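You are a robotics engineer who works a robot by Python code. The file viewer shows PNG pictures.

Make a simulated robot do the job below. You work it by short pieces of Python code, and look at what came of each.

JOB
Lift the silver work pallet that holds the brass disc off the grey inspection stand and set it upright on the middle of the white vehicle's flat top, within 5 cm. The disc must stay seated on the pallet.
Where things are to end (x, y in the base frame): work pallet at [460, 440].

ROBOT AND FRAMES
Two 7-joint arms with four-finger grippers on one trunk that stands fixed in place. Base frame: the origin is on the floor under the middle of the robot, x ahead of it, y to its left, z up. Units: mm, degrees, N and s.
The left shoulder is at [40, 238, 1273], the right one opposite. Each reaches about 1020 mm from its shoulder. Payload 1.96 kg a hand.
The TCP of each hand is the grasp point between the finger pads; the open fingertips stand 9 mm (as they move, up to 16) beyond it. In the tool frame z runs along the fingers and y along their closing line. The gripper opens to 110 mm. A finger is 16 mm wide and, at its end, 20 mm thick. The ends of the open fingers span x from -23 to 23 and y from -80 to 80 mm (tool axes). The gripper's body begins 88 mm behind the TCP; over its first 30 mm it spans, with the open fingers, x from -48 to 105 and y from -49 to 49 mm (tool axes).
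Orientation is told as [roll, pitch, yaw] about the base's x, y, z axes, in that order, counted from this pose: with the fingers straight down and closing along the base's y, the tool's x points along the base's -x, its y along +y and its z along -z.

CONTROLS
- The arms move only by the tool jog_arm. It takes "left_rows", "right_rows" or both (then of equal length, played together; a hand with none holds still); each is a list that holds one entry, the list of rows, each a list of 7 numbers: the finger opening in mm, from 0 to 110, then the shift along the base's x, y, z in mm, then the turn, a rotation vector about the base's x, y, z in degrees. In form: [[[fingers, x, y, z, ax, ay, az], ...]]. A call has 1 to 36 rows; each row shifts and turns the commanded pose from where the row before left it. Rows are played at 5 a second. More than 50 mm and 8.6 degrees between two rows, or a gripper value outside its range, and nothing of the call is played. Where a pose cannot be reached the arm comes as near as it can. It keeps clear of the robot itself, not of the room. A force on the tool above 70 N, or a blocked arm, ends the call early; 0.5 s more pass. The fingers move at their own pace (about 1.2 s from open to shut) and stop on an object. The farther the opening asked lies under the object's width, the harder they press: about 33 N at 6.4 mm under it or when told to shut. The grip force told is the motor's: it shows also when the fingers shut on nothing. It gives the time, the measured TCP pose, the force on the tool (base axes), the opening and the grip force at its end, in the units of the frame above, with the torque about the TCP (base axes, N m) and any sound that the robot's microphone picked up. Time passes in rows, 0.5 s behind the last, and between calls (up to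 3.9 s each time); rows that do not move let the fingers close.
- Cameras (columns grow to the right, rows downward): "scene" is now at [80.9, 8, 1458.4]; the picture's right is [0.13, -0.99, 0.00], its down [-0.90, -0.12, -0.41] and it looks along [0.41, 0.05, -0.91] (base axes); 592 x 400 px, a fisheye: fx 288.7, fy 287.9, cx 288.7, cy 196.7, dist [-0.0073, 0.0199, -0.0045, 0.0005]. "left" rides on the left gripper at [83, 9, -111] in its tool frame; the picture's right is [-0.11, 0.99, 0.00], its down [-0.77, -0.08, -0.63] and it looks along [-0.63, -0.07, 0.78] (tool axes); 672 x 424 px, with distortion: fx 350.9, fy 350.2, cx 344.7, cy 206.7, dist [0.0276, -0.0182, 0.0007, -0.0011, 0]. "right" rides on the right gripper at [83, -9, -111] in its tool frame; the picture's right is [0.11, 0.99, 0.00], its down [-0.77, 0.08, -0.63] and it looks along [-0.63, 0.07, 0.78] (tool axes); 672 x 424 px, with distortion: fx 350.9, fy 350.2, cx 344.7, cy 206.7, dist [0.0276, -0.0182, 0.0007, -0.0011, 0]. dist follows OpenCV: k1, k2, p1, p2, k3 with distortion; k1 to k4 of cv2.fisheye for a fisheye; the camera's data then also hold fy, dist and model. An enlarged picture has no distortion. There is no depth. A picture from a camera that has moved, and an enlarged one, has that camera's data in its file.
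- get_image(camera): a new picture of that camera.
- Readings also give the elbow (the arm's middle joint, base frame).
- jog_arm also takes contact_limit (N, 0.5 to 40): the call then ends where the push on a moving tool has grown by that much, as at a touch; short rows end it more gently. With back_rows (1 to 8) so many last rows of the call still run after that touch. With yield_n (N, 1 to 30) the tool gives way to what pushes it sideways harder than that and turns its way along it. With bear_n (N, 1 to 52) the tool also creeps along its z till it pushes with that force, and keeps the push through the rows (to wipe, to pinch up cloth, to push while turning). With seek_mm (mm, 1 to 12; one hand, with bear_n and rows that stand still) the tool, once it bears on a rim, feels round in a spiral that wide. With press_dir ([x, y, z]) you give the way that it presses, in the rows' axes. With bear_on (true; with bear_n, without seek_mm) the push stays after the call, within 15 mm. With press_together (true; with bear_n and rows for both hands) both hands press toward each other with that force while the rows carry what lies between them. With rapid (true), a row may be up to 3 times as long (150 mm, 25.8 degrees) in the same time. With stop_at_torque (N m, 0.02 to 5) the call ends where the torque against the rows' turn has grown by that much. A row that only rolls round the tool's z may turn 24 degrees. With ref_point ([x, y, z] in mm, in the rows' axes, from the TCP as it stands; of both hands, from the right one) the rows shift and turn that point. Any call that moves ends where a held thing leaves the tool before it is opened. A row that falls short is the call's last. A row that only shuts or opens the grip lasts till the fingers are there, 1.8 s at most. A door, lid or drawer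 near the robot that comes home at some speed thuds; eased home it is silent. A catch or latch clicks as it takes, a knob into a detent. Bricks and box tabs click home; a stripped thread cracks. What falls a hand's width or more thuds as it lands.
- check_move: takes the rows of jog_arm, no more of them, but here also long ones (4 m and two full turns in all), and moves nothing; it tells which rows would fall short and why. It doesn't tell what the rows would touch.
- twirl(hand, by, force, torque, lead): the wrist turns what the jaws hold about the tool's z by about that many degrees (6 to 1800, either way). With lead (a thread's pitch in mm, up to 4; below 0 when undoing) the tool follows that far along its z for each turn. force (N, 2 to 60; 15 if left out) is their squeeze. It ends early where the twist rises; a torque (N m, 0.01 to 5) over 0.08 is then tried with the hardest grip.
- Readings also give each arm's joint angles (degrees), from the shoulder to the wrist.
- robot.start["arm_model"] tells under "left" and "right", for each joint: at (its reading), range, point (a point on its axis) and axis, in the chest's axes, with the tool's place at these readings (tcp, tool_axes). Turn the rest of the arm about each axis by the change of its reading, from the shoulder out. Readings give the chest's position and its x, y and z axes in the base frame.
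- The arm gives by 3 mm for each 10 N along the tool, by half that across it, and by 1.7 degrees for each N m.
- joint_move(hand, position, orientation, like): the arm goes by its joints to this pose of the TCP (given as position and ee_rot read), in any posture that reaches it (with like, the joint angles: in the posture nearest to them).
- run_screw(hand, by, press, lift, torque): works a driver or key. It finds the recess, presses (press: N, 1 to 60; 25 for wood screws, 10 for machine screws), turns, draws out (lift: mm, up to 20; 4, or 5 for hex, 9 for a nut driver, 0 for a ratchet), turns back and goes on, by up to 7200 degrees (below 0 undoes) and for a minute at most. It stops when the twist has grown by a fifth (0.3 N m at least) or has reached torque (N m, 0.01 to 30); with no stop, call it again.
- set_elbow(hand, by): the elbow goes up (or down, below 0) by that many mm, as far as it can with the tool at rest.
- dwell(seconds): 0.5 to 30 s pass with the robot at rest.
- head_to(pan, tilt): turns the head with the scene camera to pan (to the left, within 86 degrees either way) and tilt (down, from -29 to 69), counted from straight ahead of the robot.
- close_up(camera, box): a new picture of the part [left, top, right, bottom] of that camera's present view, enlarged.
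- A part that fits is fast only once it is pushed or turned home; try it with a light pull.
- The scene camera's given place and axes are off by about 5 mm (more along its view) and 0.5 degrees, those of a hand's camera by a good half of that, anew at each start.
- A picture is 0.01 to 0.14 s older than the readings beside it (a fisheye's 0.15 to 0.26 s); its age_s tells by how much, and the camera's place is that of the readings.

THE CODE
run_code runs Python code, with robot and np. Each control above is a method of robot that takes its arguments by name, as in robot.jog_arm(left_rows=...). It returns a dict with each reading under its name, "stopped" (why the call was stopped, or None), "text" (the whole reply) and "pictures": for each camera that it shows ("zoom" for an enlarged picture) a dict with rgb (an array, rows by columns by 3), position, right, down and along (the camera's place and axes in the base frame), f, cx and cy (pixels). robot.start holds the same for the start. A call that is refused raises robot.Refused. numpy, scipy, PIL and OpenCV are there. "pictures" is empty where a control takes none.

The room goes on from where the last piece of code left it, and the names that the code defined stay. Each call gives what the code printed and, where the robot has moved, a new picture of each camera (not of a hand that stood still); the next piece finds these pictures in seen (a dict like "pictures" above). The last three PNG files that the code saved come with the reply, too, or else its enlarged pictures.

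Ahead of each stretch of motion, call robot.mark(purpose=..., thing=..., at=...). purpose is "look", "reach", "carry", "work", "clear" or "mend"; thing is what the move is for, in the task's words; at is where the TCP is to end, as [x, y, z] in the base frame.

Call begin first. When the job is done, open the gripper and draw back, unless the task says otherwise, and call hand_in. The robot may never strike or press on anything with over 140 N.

Request:
begin()

```text
The code runs in /workdir/runs/start0.
time_s: 0.0
left_position: [635.3, 271.3, 1085.3]
left_ee_rot: [-0.1, -0.1, 4.5]
left_contact_force: [-0.5, -0.2, -0.2]
left_torque: [0.02, -0.04, -0.01]
left_finger_gap: 110.0
left_gripper_force: 0.1
left_joint angles: [86.1, 41.7, -77.7, 92.0, 130.7, -124.1, 97.7]
left_elbow: [393.8, 505.8, 1255.0]
right_position: [559.4, -723.3, 1062.1]
right_ee_rot: [0.0, 0.0, -0.1]
right_contact_force: [0.2, 0.6, 0.4]
right_torque: [0.01, 0.02, 0.04]
right_finger_gap: 109.9
right_gripper_force: 0.0
right_joint angles: [91.1, 69.7, -88.8, 61.6, -127.6, 112.6, 135.1]
right_elbow: [225.4, -639.8, 1279.6]
chest position: [-0.2, 0.2, 1272.5]
chest axes: [[1.0, 0.0, 0.0], [0.0, 1.0, 0.0], [0.0, 0.0, 1.0]]
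head pan, tilt: [7.4, 65.6]
at 0 s; pictures: scene, right, left
```

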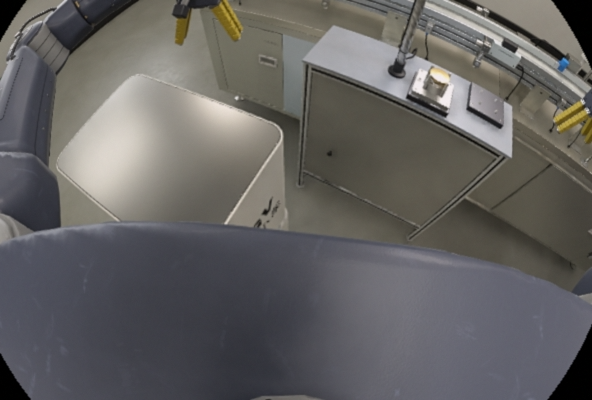

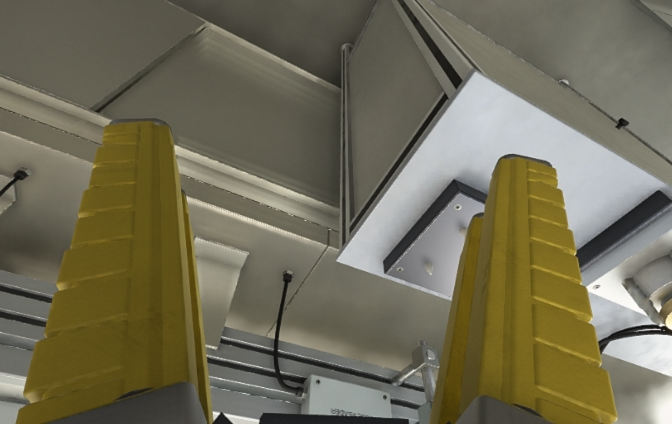

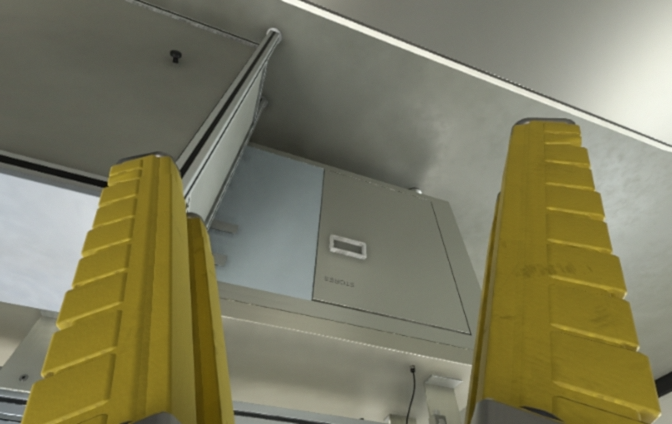

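```python
import cv2, numpy as np
from PIL import Image
print(robot.start.keys())
for k,v in robot.start['pictures'].items():
    print(k,{a:b for a,b in v.items() if a!='rgb'})
print(robot.start['arm_model'])
z1=robot.close_up(camera='scene',box=[390,40,490,130])
print(z1['text'])
z2=robot.close_up(camera='scene',box=[290,0,530,180])
z3=robot.close_up(camera='scene',box=[40,50,300,250])
```

```text
dict_keys(['stopped', 'text', 'time_s', 'left_position', 'left_ee_rot', 'left_contact_force', 'left_torque', 'left_finger_gap', 'left_gripper_force', 'left_joint angles', 'left_elbow', 'right_position', 'right_ee_rot', 'right_contact_force', 'right_torque', 'right_finger_gap', 'right_gripper_force', 'right_joint angles', 'right_elbow', 'chest position', 'chest axes', 'head pan, tilt', 'pictures', 'arm_model'])
scene {'position': array([  80.9,    8. , 1458.4]), 'right': array([ 0.1291, -0.9916,  0.    ]), 'down': array([-0.9029, -0.1176, -0.4134]), 'along': array([ 0.4099,  0.0534, -0.9106]), 'f': 288.7, 'cx': 288.7, 'cy': 196.7, 'fy': 287.9, 'dist': array([-0.0073,  0.0199, -0.0045,  0.0005]), 'model': 'fisheye', 'age_s': 0.174}
right {'position': array([ 475.5, -730.3, 1173.9]), 'right': array([-1.062e-01,  9.943e-01,  7.000e-04]), 'down': array([0.7725, 0.0821, 0.6297]), 'along': array([ 0.6261,  0.0675, -0.7768]), 'f': 350.9, 'cx': 344.7, 'cy': 206.7, 'fy': 350.2, 'dist': array([ 0.0276, -0.0182,  0.0007, -0.0011,  0.    ]), 'model': 'radial', 'age_s': 0.057}
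left {'position': array([ 552.3,  273.1, 1196.4]), 'right': array([2.830e-02, 9.996e-01, 2.000e-04]), 'down': array([ 0.7756, -0.0221,  0.6308]), 'along': array([ 0.6305, -0.0176, -0.7759]), 'f': 350.9, 'cx': 344.7, 'cy': 206.7, 'fy': 350.2, 'dist': array([ 0.0276, -0.0182,  0.0007, -0.0011,  0.    ]), 'model': 'radial', 'age_s': 0.022}
{'left': {'at': [86.14, 41.65, -77.69, 92.04, 130.69, -124.08, 97.68], 'range': [[-66.0, 170.0], [-23.0, 147.0], [-147.0, 147.0], [2.0, 144.0], [-164.0, 164.0], [-164.0, 164.0], [-172.0, 172.0]], 'point': [[40.0, 161.1, 0.0], [40.0, 238.3, 0.0], [139.0, 326.5, -6.7], [391.8, 508.3, -16.7], [487.0, 446.6, 0.6], [635.4, 270.6, 40.5], [635.5, 270.6, -14.5]], 'axis': [[0.0, -1.0, 0.0], [0.0673, 0.0, 0.9977], [-0.7455, -0.6646, 0.0503], [0.0756, -0.1593, -0.9843], [-0.6352, 0.7533, -0.1707], [-0.8651, 0.0477, 0.4993], [-0.001, 0.0002, 1.0]], 'slides': [False, False, False, False, False, False, False], 'tcp': [635.6, 270.6, -187.3], 'tool_axes': [[-0.9969, -0.079, -0.0009], [-0.079, 0.9969, -0.0002], [0.001, -0.0002, -1.0]]}, 'right': {'at': [91.11, 69.71, -88.79, 61.64, -127.57, 112.56, 135.13], 'range': [[-66.0, 170.0], [-23.0, 147.0], [-147.0, 147.0], [2.0, 144.0], [-164.0, 164.0], [-164.0, 164.0], [-172.0, 172.0]], 'point': [[40.0, -161.1, 0.0], [40.0, -238.3, 0.0], [86.0, -362.8, 0.9], [224.4, -641.9, 4.3], [328.5, -690.1, 8.0], [559.6, -722.9, 16.8], [559.6, -722.9, -38.2]], 'axis': [[0.0, -1.0, 0.0], [0.0194, 0.0, -0.9998], [0.3467, -0.938, 0.0067], [-0.0391, -0.0073, 0.9992], [0.9894, -0.1404, 0.0377], [0.6116, 0.6131, -0.5], [0.0002, 0.0001, -1.0]], 'slides': [False, False, False, False, False, False, False], 'tcp': [559.6, -722.9, -211.1], 'tool_axes': [[-1.0, 0.001, -0.0001], [0.001, 1.0, 0.0001], [0.0002, 0.0001, -1.0]]}}
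3.53 times; it has an f, cx and cy of its own
at 0 s; pictures: 002_zoom.png, 003_zoom.png, 004_zoom.png
```

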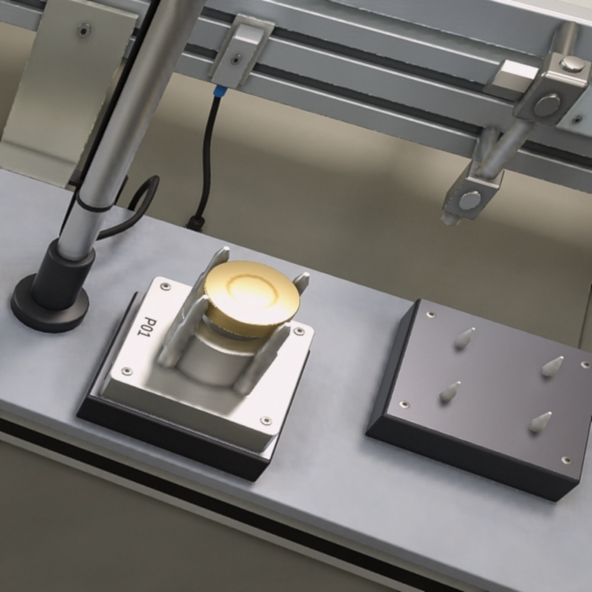

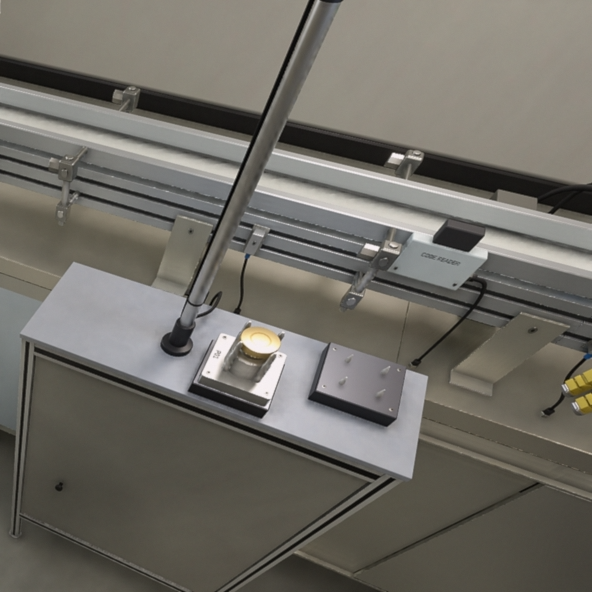

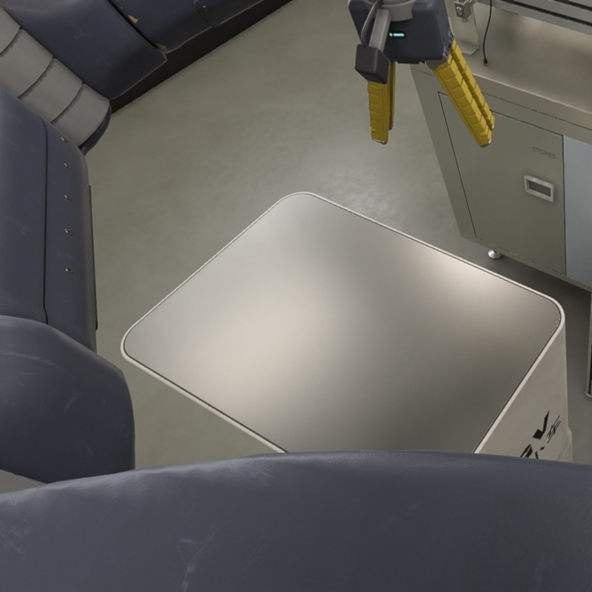

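```python
for z in (z1,z2,z3):
    print({a:b for a,b in z['pictures']['zoom'].items() if a!='rgb'})
z4=robot.close_up(camera='scene',box=[402,60,460,118])
z5=robot.close_up(camera='right',box=[472,150,672,350])
z6=robot.close_up(camera='right',box=[320,50,540,300])
for z in (z4,z5,z6):
    print(z['text'],{a:b for a,b in z['pictures']['zoom'].items() if a!='rgb'})
```

```text
{'position': array([  80.9,    8. , 1458.4]), 'right': array([ 0.1291, -0.9916,  0.    ]), 'down': array([-0.9029, -0.1176, -0.4134]), 'along': array([ 0.4099,  0.0534, -0.9106]), 'f': 1018.5, 'cx': -380.6, 'cy': 800.9, 'age_s': 0.174}
{'position': array([  80.9,    8. , 1458.4]), 'right': array([ 0.1291, -0.9916,  0.    ]), 'down': array([-0.9029, -0.1176, -0.4134]), 'along': array([ 0.4099,  0.0534, -0.9106]), 'f': 422.8, 'cx': -2.1, 'cy': 550.8, 'age_s': 0.174}
{'position': array([  80.9,    8. , 1458.4]), 'right': array([ 0.1291, -0.9916,  0.    ]), 'down': array([-0.9029, -0.1176, -0.4134]), 'along': array([ 0.4099,  0.0534, -0.9106]), 'f': 434.8, 'cx': 573.2, 'cy': 410.4, 'age_s': 0.174}
6.52 times; it has an f, cx and cy of its own {'position': array([  80.9,    8. , 1458.4]), 'right': array([ 0.1291, -0.9916,  0.    ]), 'down': array([-0.9029, -0.1176, -0.4134]), 'along': array([ 0.4099,  0.0534, -0.9106]), 'f': 1882.2, 'cx': -801.6, 'cy': 1132.5, 'age_s': 0.174}
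2.12 times; it has an f, cx and cy of its own {'position': array([ 475.5, -730.3, 1173.9]), 'right': array([-1.062e-01,  9.943e-01,  7.000e-04]), 'down': array([0.7725, 0.0821, 0.6297]), 'along': array([ 0.6261,  0.0675, -0.7768]), 'f': 743.4, 'cx': -62.7, 'cy': 120.1, 'age_s': 0.057}
1.69 times; it has an f, cx and cy of its own {'position': array([ 475.5, -730.3, 1173.9]), 'right': array([-1.062e-01,  9.943e-01,  7.000e-04]), 'down': array([0.7725, 0.0821, 0.6297]), 'along': array([ 0.6261,  0.0675, -0.7768]), 'f': 593.9, 'cx': 192.3, 'cy': 264.5, 'age_s': 0.057}
at 0 s; pictures: 005_zoom.png, 006_zoom.png, 007_zoom.png
```

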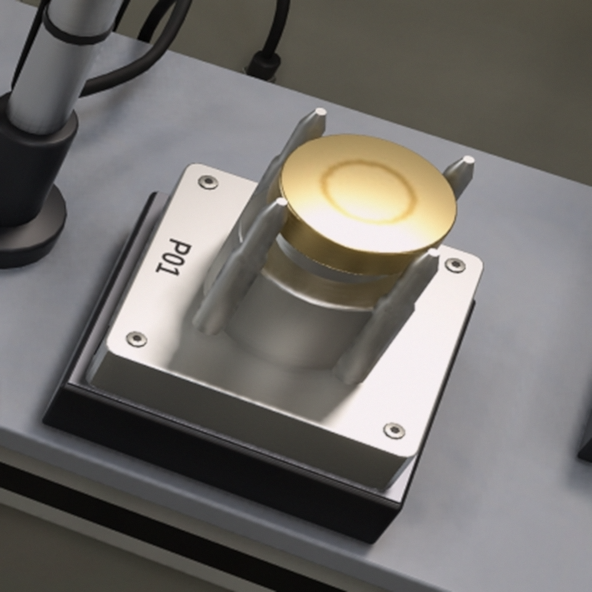

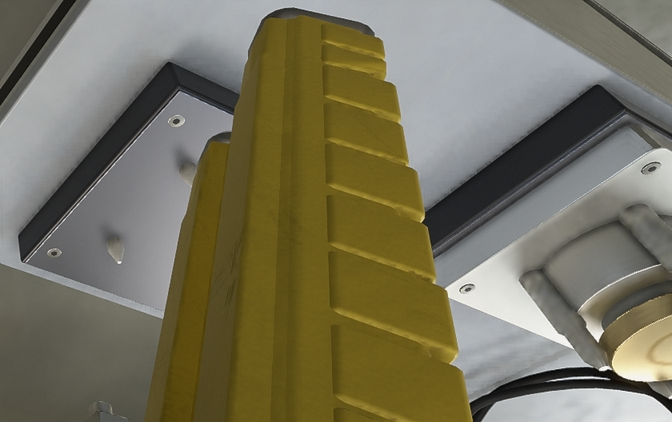

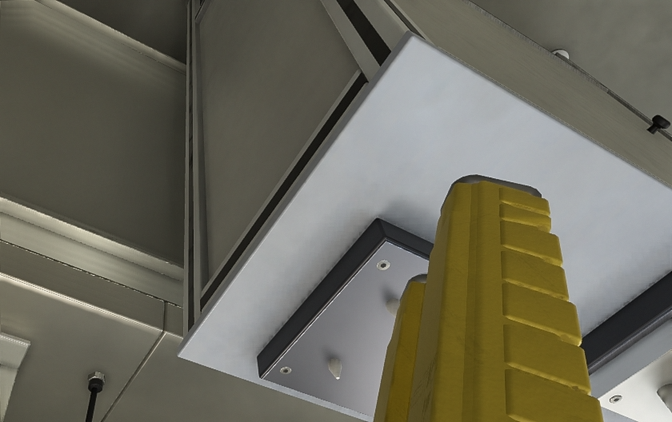

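```python
def P(z): return z['pictures']['zoom'] if 'pictures' in z else z
def ray(p,u,v):
    p=P(p)
    if p.get('model')=='fisheye':
        K=np.array([[p['f'],0,p['cx']],[0,p['fy'],p['cy']],[0,0,1]])
        x,y=cv2.fisheye.undistortPoints(np.array([[[u,v]]],float),K,np.array(p['dist']))[0,0]
    elif p.get('model')=='radial':
        K=np.array([[p['f'],0,p['cx']],[0,p['fy'],p['cy']],[0,0,1]])
        x,y=cv2.undistortPoints(np.array([[[u,v]]],float),K,np.array(p['dist']))[0,0]
    else:
        x=(u-p['cx'])/p['f']; y=(v-p['cy'])/p['f']
    d=x*np.array(p['right'])+y*np.array(p['down'])+np.array(p['along'])
    return np.array(p['position'],float),d/np.linalg.norm(d)
def tri(*rs):
    A=np.zeros((3,3));b=np.zeros(3)
    for o,d in rs:
        M=np.eye(3)-np.outer(d,d);A+=M;b+=M@o
    X=np.linalg.solve(A,b)
    return X,[round(float(np.linalg.norm(np.cross(X-o,d))),1) for o,d in rs]
def onz(p,u,v,z):
    o,d=ray(p,u,v);return o+d*(z-o[2])/d[2]
def proj(p,X):
    p=P(p);X=np.array(X,float)-p['position']
    c=np.array([X@p['right'],X@p['down'],X@p['along']])
    if p.get('model')=='fisheye':
        K=np.array([[p['f'],0,p['cx']],[0,p['fy'],p['cy']],[0,0,1]])
        return cv2.fisheye.projectPoints(c.reshape(1,1,3),np.zeros(3),np.zeros(3),K,np.array(p['dist']))[0][0,0]
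    if p.get('model')=='radial':
        K=np.array([[p['f'],0,p['cx']],[0,p['fy'],p['cy']],[0,0,1]])
        return cv2.projectPoints(c.reshape(1,1,3),np.zeros(3),np.zeros(3),K,np.array(p['dist']))[0][0,0]
    return np.array([p['f']*c[0]/c[2]+p['cx'],p['f']*c[1]/c[2]+p['cy']])
np.set_printoptions(precision=1,suppress=True)
for n,a,b in [('pal NR',(z4,394,430),(z5,651,168)),('pal FR',(z4,455,265),(z5,467,289)),('stand NR',(z2,411,478),(z6,411,33)),('stand FR',(z2,427,376),(z6,178,355)),('nest NR',(z1,567,460),(z5,176,121)),('nest FR',(z1,587,364),(z5,54,253)),('nest1 bottom NR',(z4,374,543),(z5,598,85))]:
    print(n,tri(ray(*a),ray(*b)))
```

```text
pal NR (array([ 674.6, -373.1,  917.6]), [0.7, 0.7])
pal FR (array([ 768.2, -409.3,  917.2]), [1.0, 1.0])
stand NR (array([ 559.6, -612.9,  876.1]), [0.8, 0.8])
stand FR (array([ 802.7, -705.7,  874.9]), [0.4, 0.4])
nest NR (array([ 684.8, -593.5,  899. ]), [0.7, 0.7])
nest FR (array([ 783.7, -631.9,  899.1]), [0.7, 0.7])
nest1 bottom NR (array([ 655.6, -384.6,  879.1]), [0.9, 0.9])
at 0 s; pictures: none, as the robot has not moved
```

```python
zt=917.4
for n,uv in [('sNR',(394,430)),('sFR',(455,265)),('sNL',(136,339)),('sFL',(208,182)),('cNL',(104,350)),('cNR',(414,461)),('cFR',(486,257)),('cFL',(190,160))]:
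    print(n,onz(z4,*uv,zt))
for n,uv in [('nest top NL',(66,379)),('nest top NR',(402,506)),('nest FL',(154,192)),('nestFR',(476,300)),('pal bottom NL',(90,385)),('pal bottom NR',(385,493))]:
    print(n,onz(z4,*uv,899))
for n,uv in [('nest bot NL',(43,422)),('nest bot NR',(374,543))]:
    print(n,onz(z4,*uv,876))
print('pole base',onz(z1,50,303,880), onz(z2,177,344,880))
for uv in [(411,478),(427,376),(21,335),(75,263)]: print('stand',onz(z2,*uv,875.5))
for zz in (960,970,980,990,1000): print(zz,'disc',onz(z4,368,193,zz),[onz(z4,*uv,zz)[:2] for uv in [(320,111),(470,159),(282,201),(435,252)]])
```

```text
sNR [ 673.8 -373.   917.4]
sFR [ 766.3 -408.5  917.4]
sNL [ 709.  -279.3  917.4]
sFL [ 801.7 -315.1  917.4]
cNL [ 701.5 -266.5  917.4]
cNR [ 659.  -378.4  917.4]
cFR [ 772.4 -421.5  917.4]
cFL [ 813.9 -308.9  917.4]
nest top NL [ 704.7 -259.7  899. ]
nest top NR [ 654.8 -383.9  899. ]
nest FL [ 817.2 -302.9  899. ]
nestFR [ 770.3 -428.3  899. ]
pal bottom NL [ 702.7 -269.   899. ]
pal bottom NR [ 660.6 -378.3  899. ]
nest bot NL [ 705.1 -260.   876. ]
nest bot NR [ 657.5 -386.5  876. ]
pole base [ 820.4 -243.7  880. ] [ 820.8 -244.4  880. ]
stand [ 561.1 -613.6  875.5]
stand [ 801.3 -704.7  875.5]
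stand [812.3  57.4 875.5]
stand [1051.8  -35.9  875.5]
960 disc [ 746.7 -348.7  960. ] [array([ 790.4, -336. ]), array([ 770.5, -389.5]), array([ 738.2, -316.2]), array([ 718.2, -369.4])]
970 disc [ 733.4 -341.6  970. ] [array([ 776.1, -329.1]), array([ 756.7, -381.5]), array([ 725. , -309.7]), array([ 705.4, -361.8])]
980 disc [ 720.  -334.4  980. ] [array([ 761.9, -322.2]), array([ 742.8, -373.5]), array([ 711.8, -303.2]), array([ 692.6, -354.2])]
990 disc [ 706.6 -327.3  990. ] [array([ 747.7, -315.3]), array([ 729. , -365.6]), array([ 698.6, -296.7]), array([ 679.8, -346.7])]
1000 disc [ 693.3 -320.1 1000. ] [array([ 733.4, -308.4]), array([ 715.2, -357.6]), array([ 685.4, -290.2]), array([ 667.1, -339.1])]
at 0 s; pictures: none, as the robot has not moved
```

```python
L0=robot.start['pictures']['left']
for zz in (600,650,700,750,800,850):
    c=[onz(z3,*uv,zz)[:2] for uv in [(115,350),(300,187),(572,305)]]
    e=[onz(z3,*uv,zz)[:2] for uv in [(320,196),(550,297)]]
    l=[onz(L0,*uv,zz)[:2] for uv in [(284,1),(500,90),(670,152)]]
    d=(e[1]-e[0]);d/=np.linalg.norm(d);n=np.array([-d[1],d[0]])
    print(zz,c,(c[0]+c[2])/2,[round(float((q-e[0])@n),1) for q in l])
z7=robot.close_up(camera='right',box=[592,245,672,335])
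z8=robot.close_up(camera='scene',box=[418,62,456,102])
z9=robot.close_up(camera='scene',box=[370,0,470,60])
```

```text
600 [array([ 482.6, 1129.5]), array([1055.5,  914. ]), array([746.5,  97.7])] [614.6 613.6] [-122.7, -115.0, -119.6]
650 [array([ 459.2, 1064.2]), array([998.7, 861.2]), array([707.8,  92.4])] [583.5 578.3] [-98.4, -91.3, -95.6]
700 [array([435.8, 998.9]), array([941.9, 808.4]), array([669. ,  87.2])] [552.4 543. ] [-74.1, -67.7, -71.6]
750 [array([412.4, 933.6]), array([885.2, 755.6]), array([630.2,  82. ])] [521.3 507.8] [-49.9, -44.1, -47.6]
800 [array([389. , 868.2]), array([828.4, 702.9]), array([591.5,  76.8])] [490.2 472.5] [-25.6, -20.5, -23.6]
850 [array([365.6, 802.9]), array([771.6, 650.1]), array([552.7,  71.5])] [459.2 437.2] [-1.4, 3.1, 0.4]
at 0 s; pictures: 008_zoom.png, 009_zoom.png, 010_zoom.png
```

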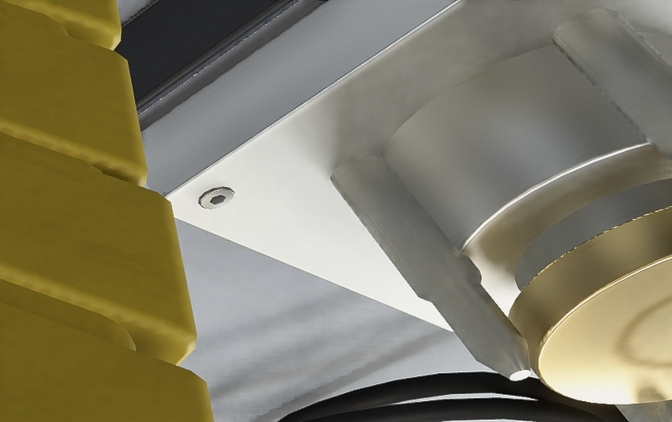

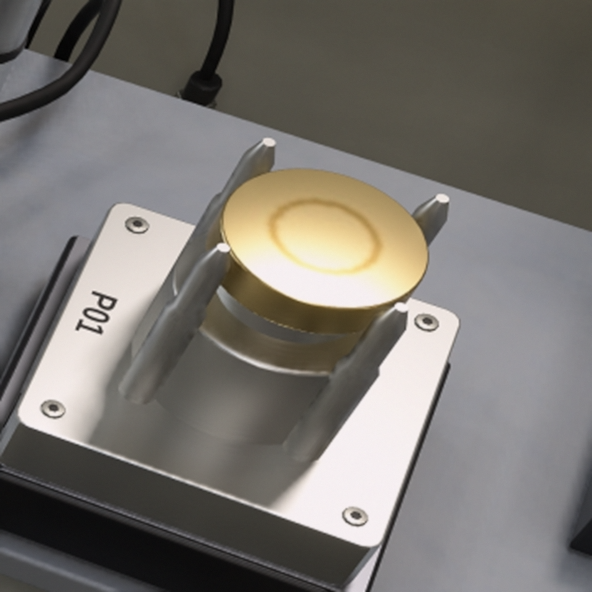

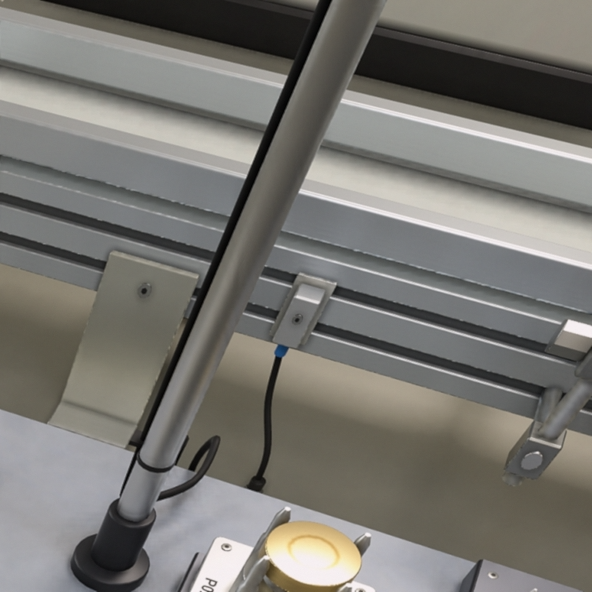

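```python
print('pin FR tip',tri(ray(z8,442,199),ray(z7,520,375)))
print('screw FR',tri(ray(z8,427,322),ray(z7,217,198)))
S0=robot.start['pictures']['scene']
for zz in (1100,1200,1250,1300): print(zz,proj(S0,[820,-244,zz]))
robot.mark(purpose='look',thing='grey inspection stand and the room above the work pallet',at=[559.4,-723.3,1062.1])
r=robot.head_to(pan=-18,tilt=32)
print(r['text'])
```

```text
pin FR tip (array([ 755.3, -379.8,  972. ]), [1.1, 1.1])
screw FR (array([ 768. , -409.1,  917.5]), [1.0, 1.0])
1100 [417.3  14.8]
1200 [427.6 -16.3]
1250 [433.  -33.1]
1300 [438.4 -50.7]
time_s: 1.4
left_position: [635.3, 271.3, 1085.3]
left_ee_rot: [-0.1, -0.1, 4.5]
left_contact_force: [0.1, 0.0, -0.7]
left_torque: [0.0, 0.02, -0.05]
left_finger_gap: 110.0
left_gripper_force: 0.0
left_joint angles: [86.1, 41.7, -77.7, 92.0, 130.7, -124.1, 97.7]
left_elbow: [393.8, 505.8, 1255.0]
right_position: [559.4, -723.3, 1062.1]
right_ee_rot: [0.0, 0.0, -0.1]
right_contact_force: [-0.1, -0.3, 0.2]
right_torque: [-0.01, -0.03, 0.0]
right_finger_gap: 109.9
right_gripper_force: 0.1
right_joint angles: [91.1, 69.7, -88.8, 61.6, -127.6, 112.6, 135.1]
right_elbow: [225.4, -639.8, 1279.6]
chest position: [-0.2, 0.2, 1272.5]
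chest axes: [[1.0, 0.0, 0.0], [0.0, 1.0, 0.0], [0.0, 0.0, 1.0]]
head pan, tilt: [-18.1, 32.0]
at 1 s; pictures: scene
```

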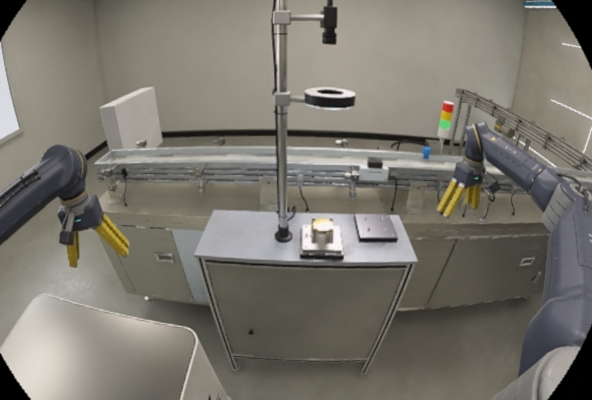

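```python
S1=seen['scene']
print({a:b for a,b in S1.items() if a!='rgb'})
y1=robot.close_up(camera='scene',box=[295,210,349,264])
y2=robot.close_up(camera='scene',box=[265,50,365,150])
y3=robot.close_up(camera='scene',box=[180,0,440,280])
for zz in (1250,1300,1320,1340,1360): print(zz,proj(y2,[738,-344,zz]),proj(y2,[820,-244,zz]))
```

```text
{'position': array([ 108. ,  -28.7, 1504.9]), 'right': array([-0.3, -1. ,  0. ]), 'down': array([-0.5,  0.2, -0.8]), 'along': array([ 0.8, -0.3, -0.5]), 'f': 288.7, 'cx': 288.7, 'cy': 196.7, 'fy': 287.9, 'dist': array([-0.,  0., -0.,  0.]), 'model': 'fisheye', 'age_s': 0.165}
1250 [353.5 523.6] [115.5 492.5]
1300 [361.4 424.6] [114.4 397.7]
1320 [364.7 382.8] [114.  357.8]
1340 [368.1 339.8] [113.5 316.8]
1360 [371.6 295.3] [113.  274.5]
at 1 s; pictures: 013_zoom.png, 014_zoom.png, 015_zoom.png
```

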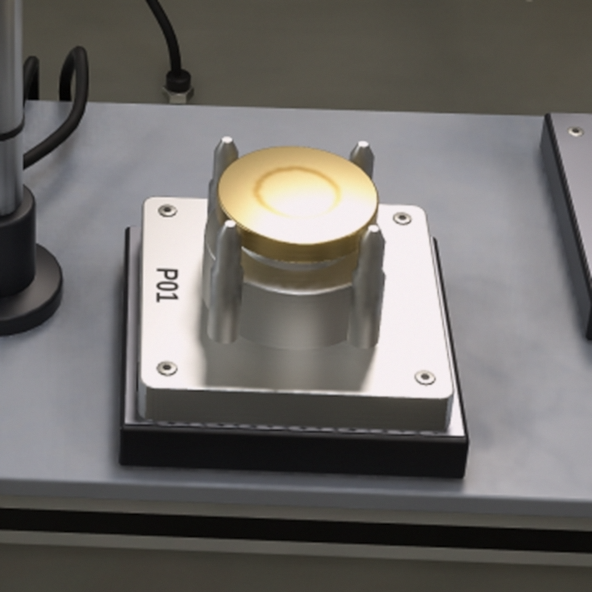

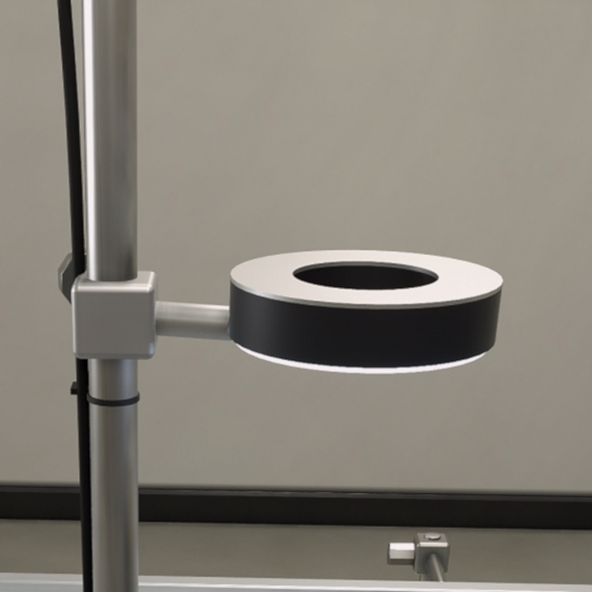

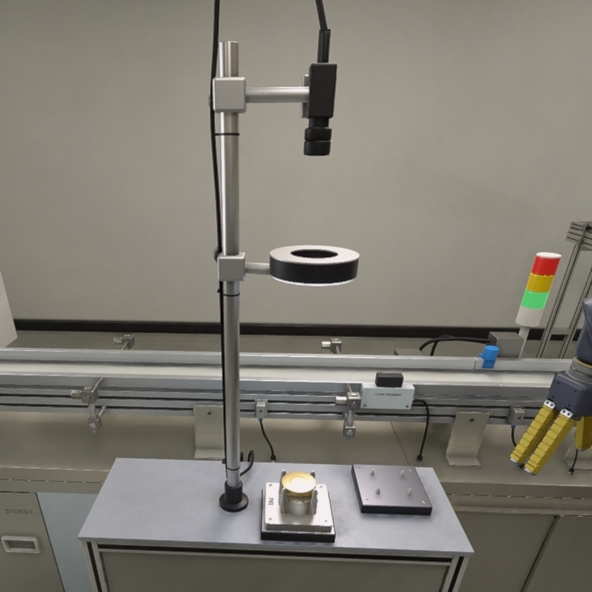

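```python
from scipy.optimize import least_squares
sc={'y1':(y1,[(425,377),(402,218),(166,368),(167,210)],[(375,228),(363,144),(229,223),(227,139)]),
    'z4':(z4,[(394,430),(455,265),(136,339),(208,182)],[(435,252),(470,159),(282,201),(320,111)]),
    'z8':(z8,[(355,516),(427,322),(52,408),(137,225)],[(402,306),(442,199),(222,247),(269,142)])}
loc={}
for k,(p,s,t) in sc.items():
    Q=np.array([onz(p,*uv,zt) for uv in s]);C=Q.mean(0)
    u=(Q[1]-Q[0]+Q[3]-Q[2])/2;v=(Q[2]-Q[0]+Q[3]-Q[1])/2
    yaw=(np.arctan2(u[1],u[0])+np.arctan2(v[1],v[0])-np.pi/2)/2
    f=lambda h:(np.array([onz(p,*uv,h[0]) for uv in t]).mean(0)-C)[:2]
    h=least_squares(f,[970]).x[0]
    T=np.array([onz(p,*uv,h) for uv in t])-C
    U=np.array([np.cos(yaw),np.sin(yaw),0]);V=np.array([-U[1],U[0],0])
    loc[k]=(C,U,V)
    print(k,C,np.linalg.norm(u),np.linalg.norm(v),np.degrees(yaw),'tip h',h-zt,np.c_[T@U,T@V])
def overlay(p,C,U,V,name,circ,sc=2):
    im=cv2.resize(np.ascontiguousarray(P(p)['rgb']).astype(np.uint8),None,fx=sc,fy=sc,interpolation=cv2.INTER_CUBIC)
    for (a,b,r,h,col) in circ:
        for t in np.linspace(0,2*np.pi,60 if r>10 else 16):
            X=C+(a+r*np.cos(t))*U+(b+r*np.sin(t))*V+[0,0,h]
            q=(proj(p,X)+0.5)*sc-0.5
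            cv2.circle(im,(int(round(q[0])),int(round(q[1]))),1,col,-1)
    Image.fromarray(im).save(name)
circ=[(0,0,35,0,(255,0,0)),(0,0,35,30,(255,0,0)),(0,0,31,52,(0,0,255)),(0,0,31,42,(0,0,255))]+[(a,b,6,h,(0,255,0)) for a in(-27.5,27.5) for b in (-27.5,27.5) for h in (0,33)]
overlay(y1,*loc['y1'],'o1.png',circ);overlay(z8,*loc['z8'],'o2.png',circ)
C,U,V=loc['z8']
Cr=onz(z7,217,198,zt)-50*U+50*V
overlay(z7,Cr,U,V,'o3.png',circ)
print(Cr)
```

```text
y1 [ 739.8 -345.3  917.4] 99.76122517849137 100.49871687935777 -21.119067008896142 tip h 54.92792577426826 [[-27.4 -28.2]
 [ 27.1 -27.6]
 [-27.3  27.9]
 [ 27.6  27.5]]
z4 [ 737.7 -344.   917.4] 99.22490614832205 100.02967400172572 -20.870526231165258 tip h 54.868388240592594 [[-27.1 -27.6]
 [ 27.5 -27.8]
 [-27.4  27.8]
 [ 27.   27.9]]
z8 [ 737.9 -343.9  917.4] 99.1274166384147 100.1608186693741 -20.967563757406097 tip h 54.632117477164115 [[-26.6 -27.3]
 [ 27.  -27.3]
 [-27.4  28.1]
 [ 27.2  27.6]]
[ 740.8 -343.4  917.4]
at 1 s; pictures: o1.png, o2.png, o3.png
```

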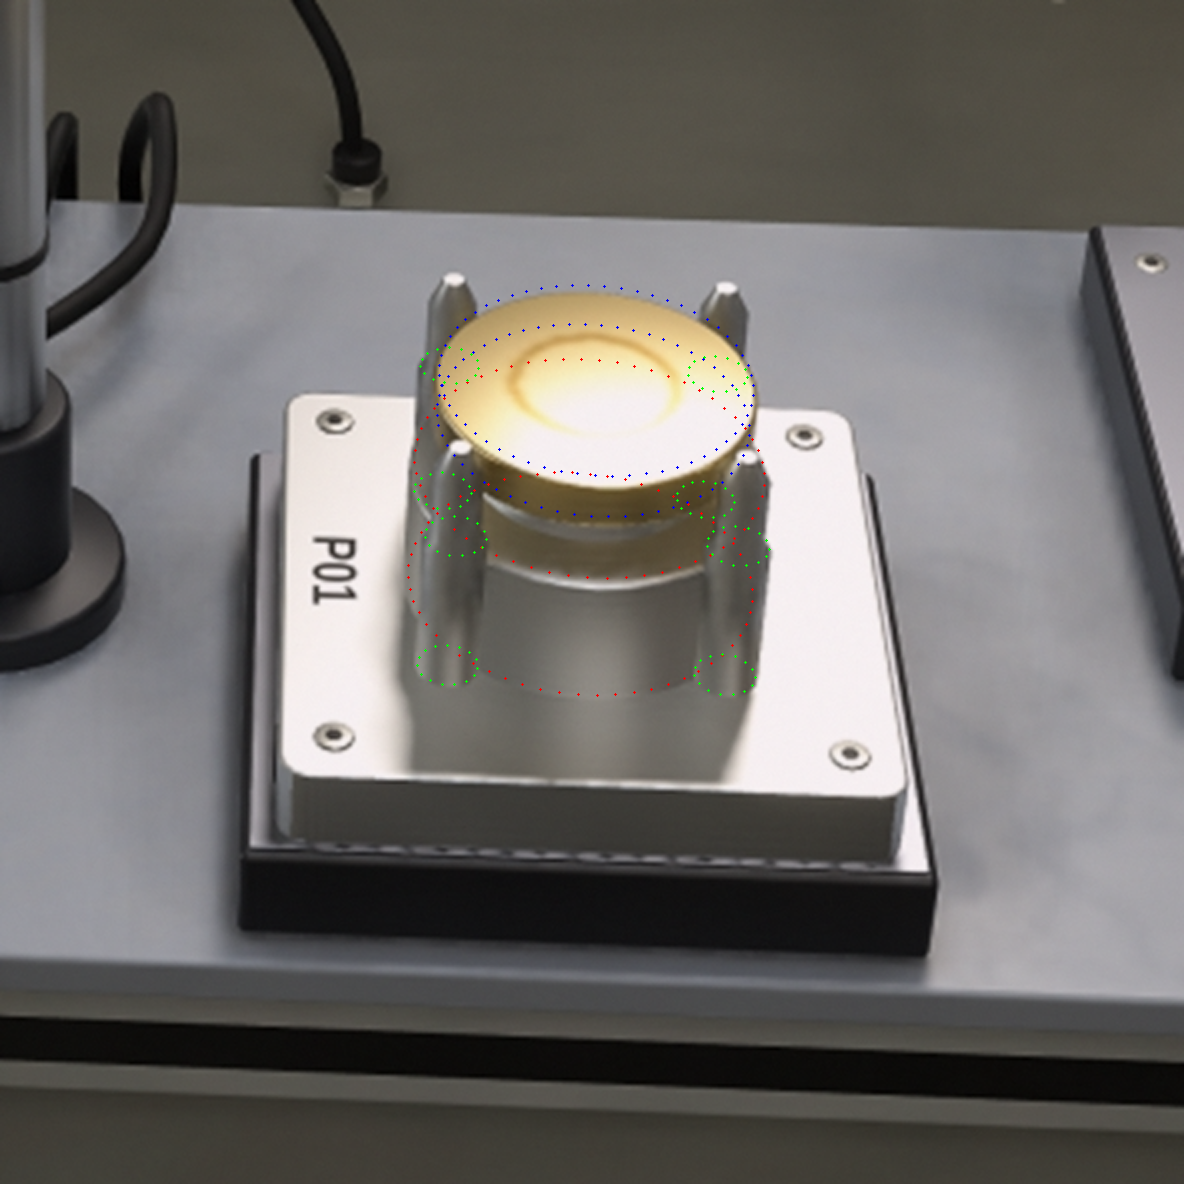

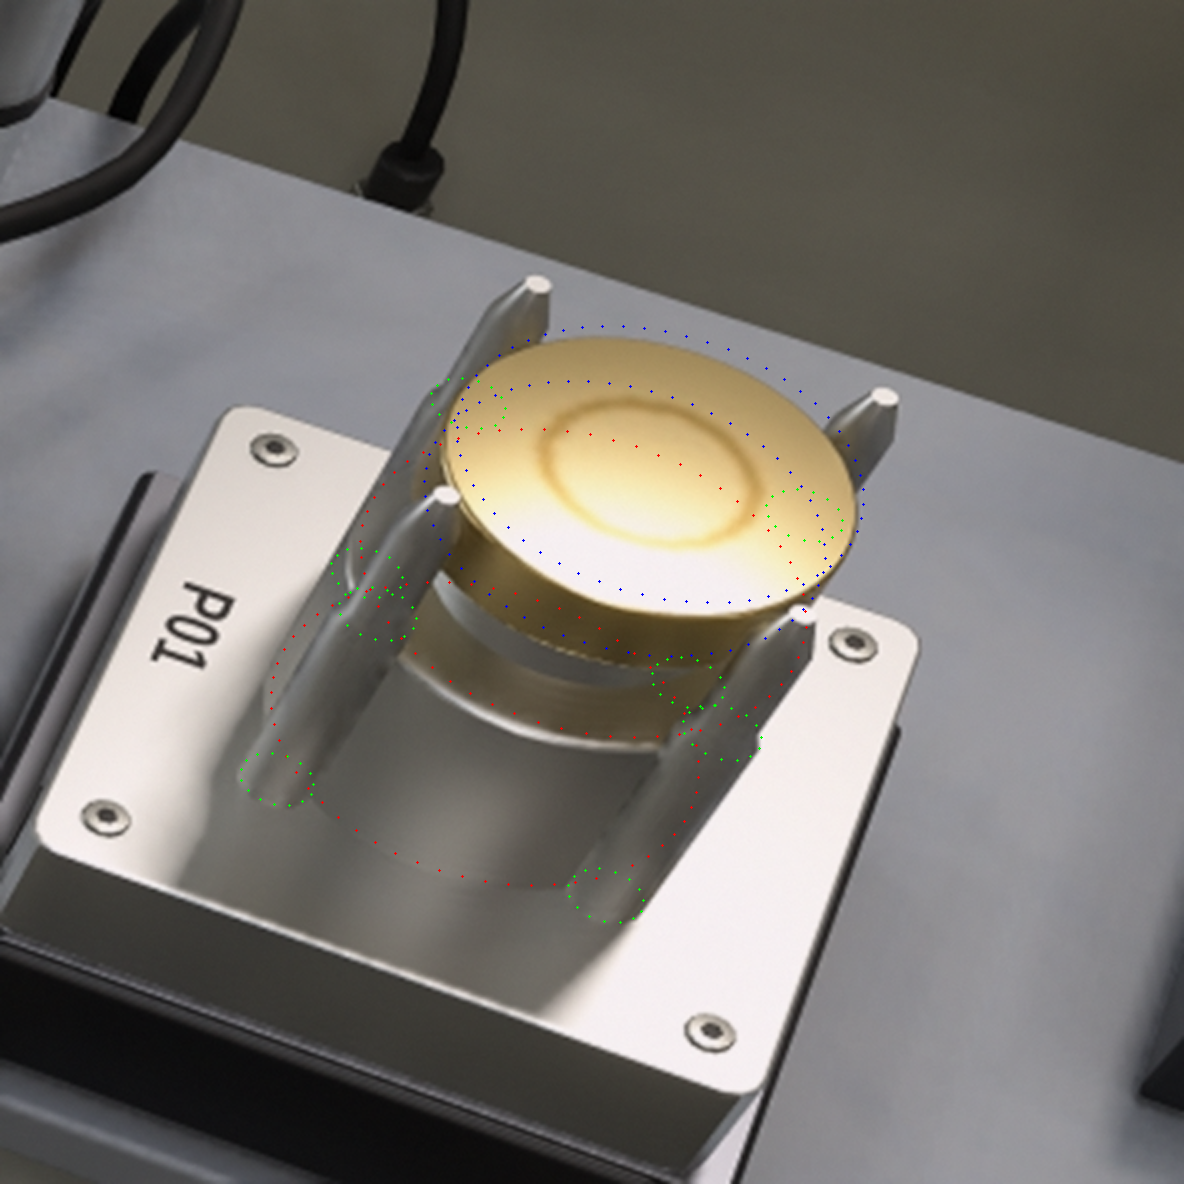

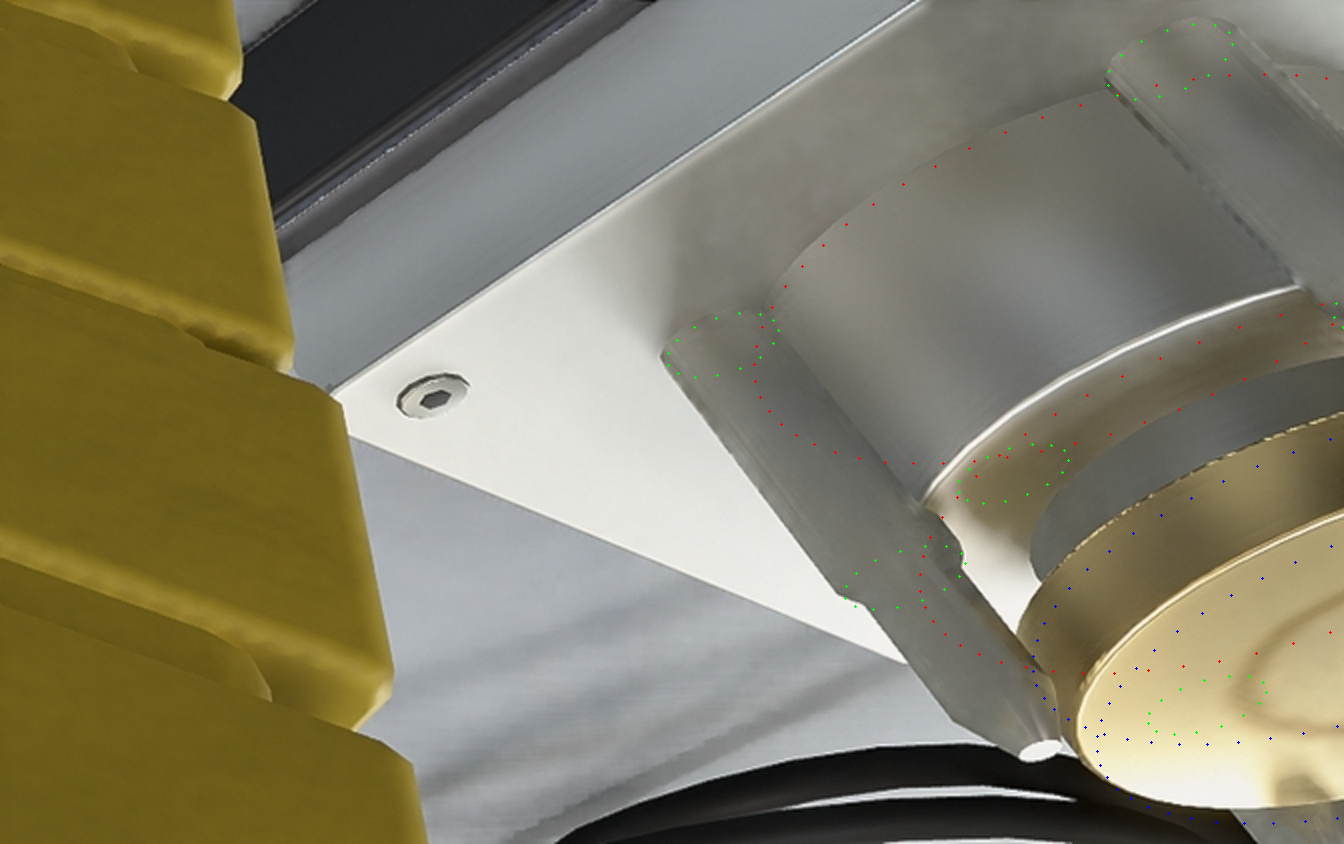

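```python
g1=robot.close_up(camera='scene',box=[425,140,510,225])
g2=robot.close_up(camera='scene',box=[45,180,140,275])
g3=robot.get_image(camera='right')
im=g3['pictures']['right']['rgb']
Image.fromarray(P(g1)['rgb']).resize((1184,1184),Image.BICUBIC).save('g1.png')
Image.fromarray(P(g2)['rgb']).resize((1184,1184),Image.BICUBIC).save('g2.png')
Image.fromarray(im).resize((1344,848),Image.BICUBIC).save('g3.png')
```

```text
at 1 s; pictures: g1.png, g2.png, g3.png
```

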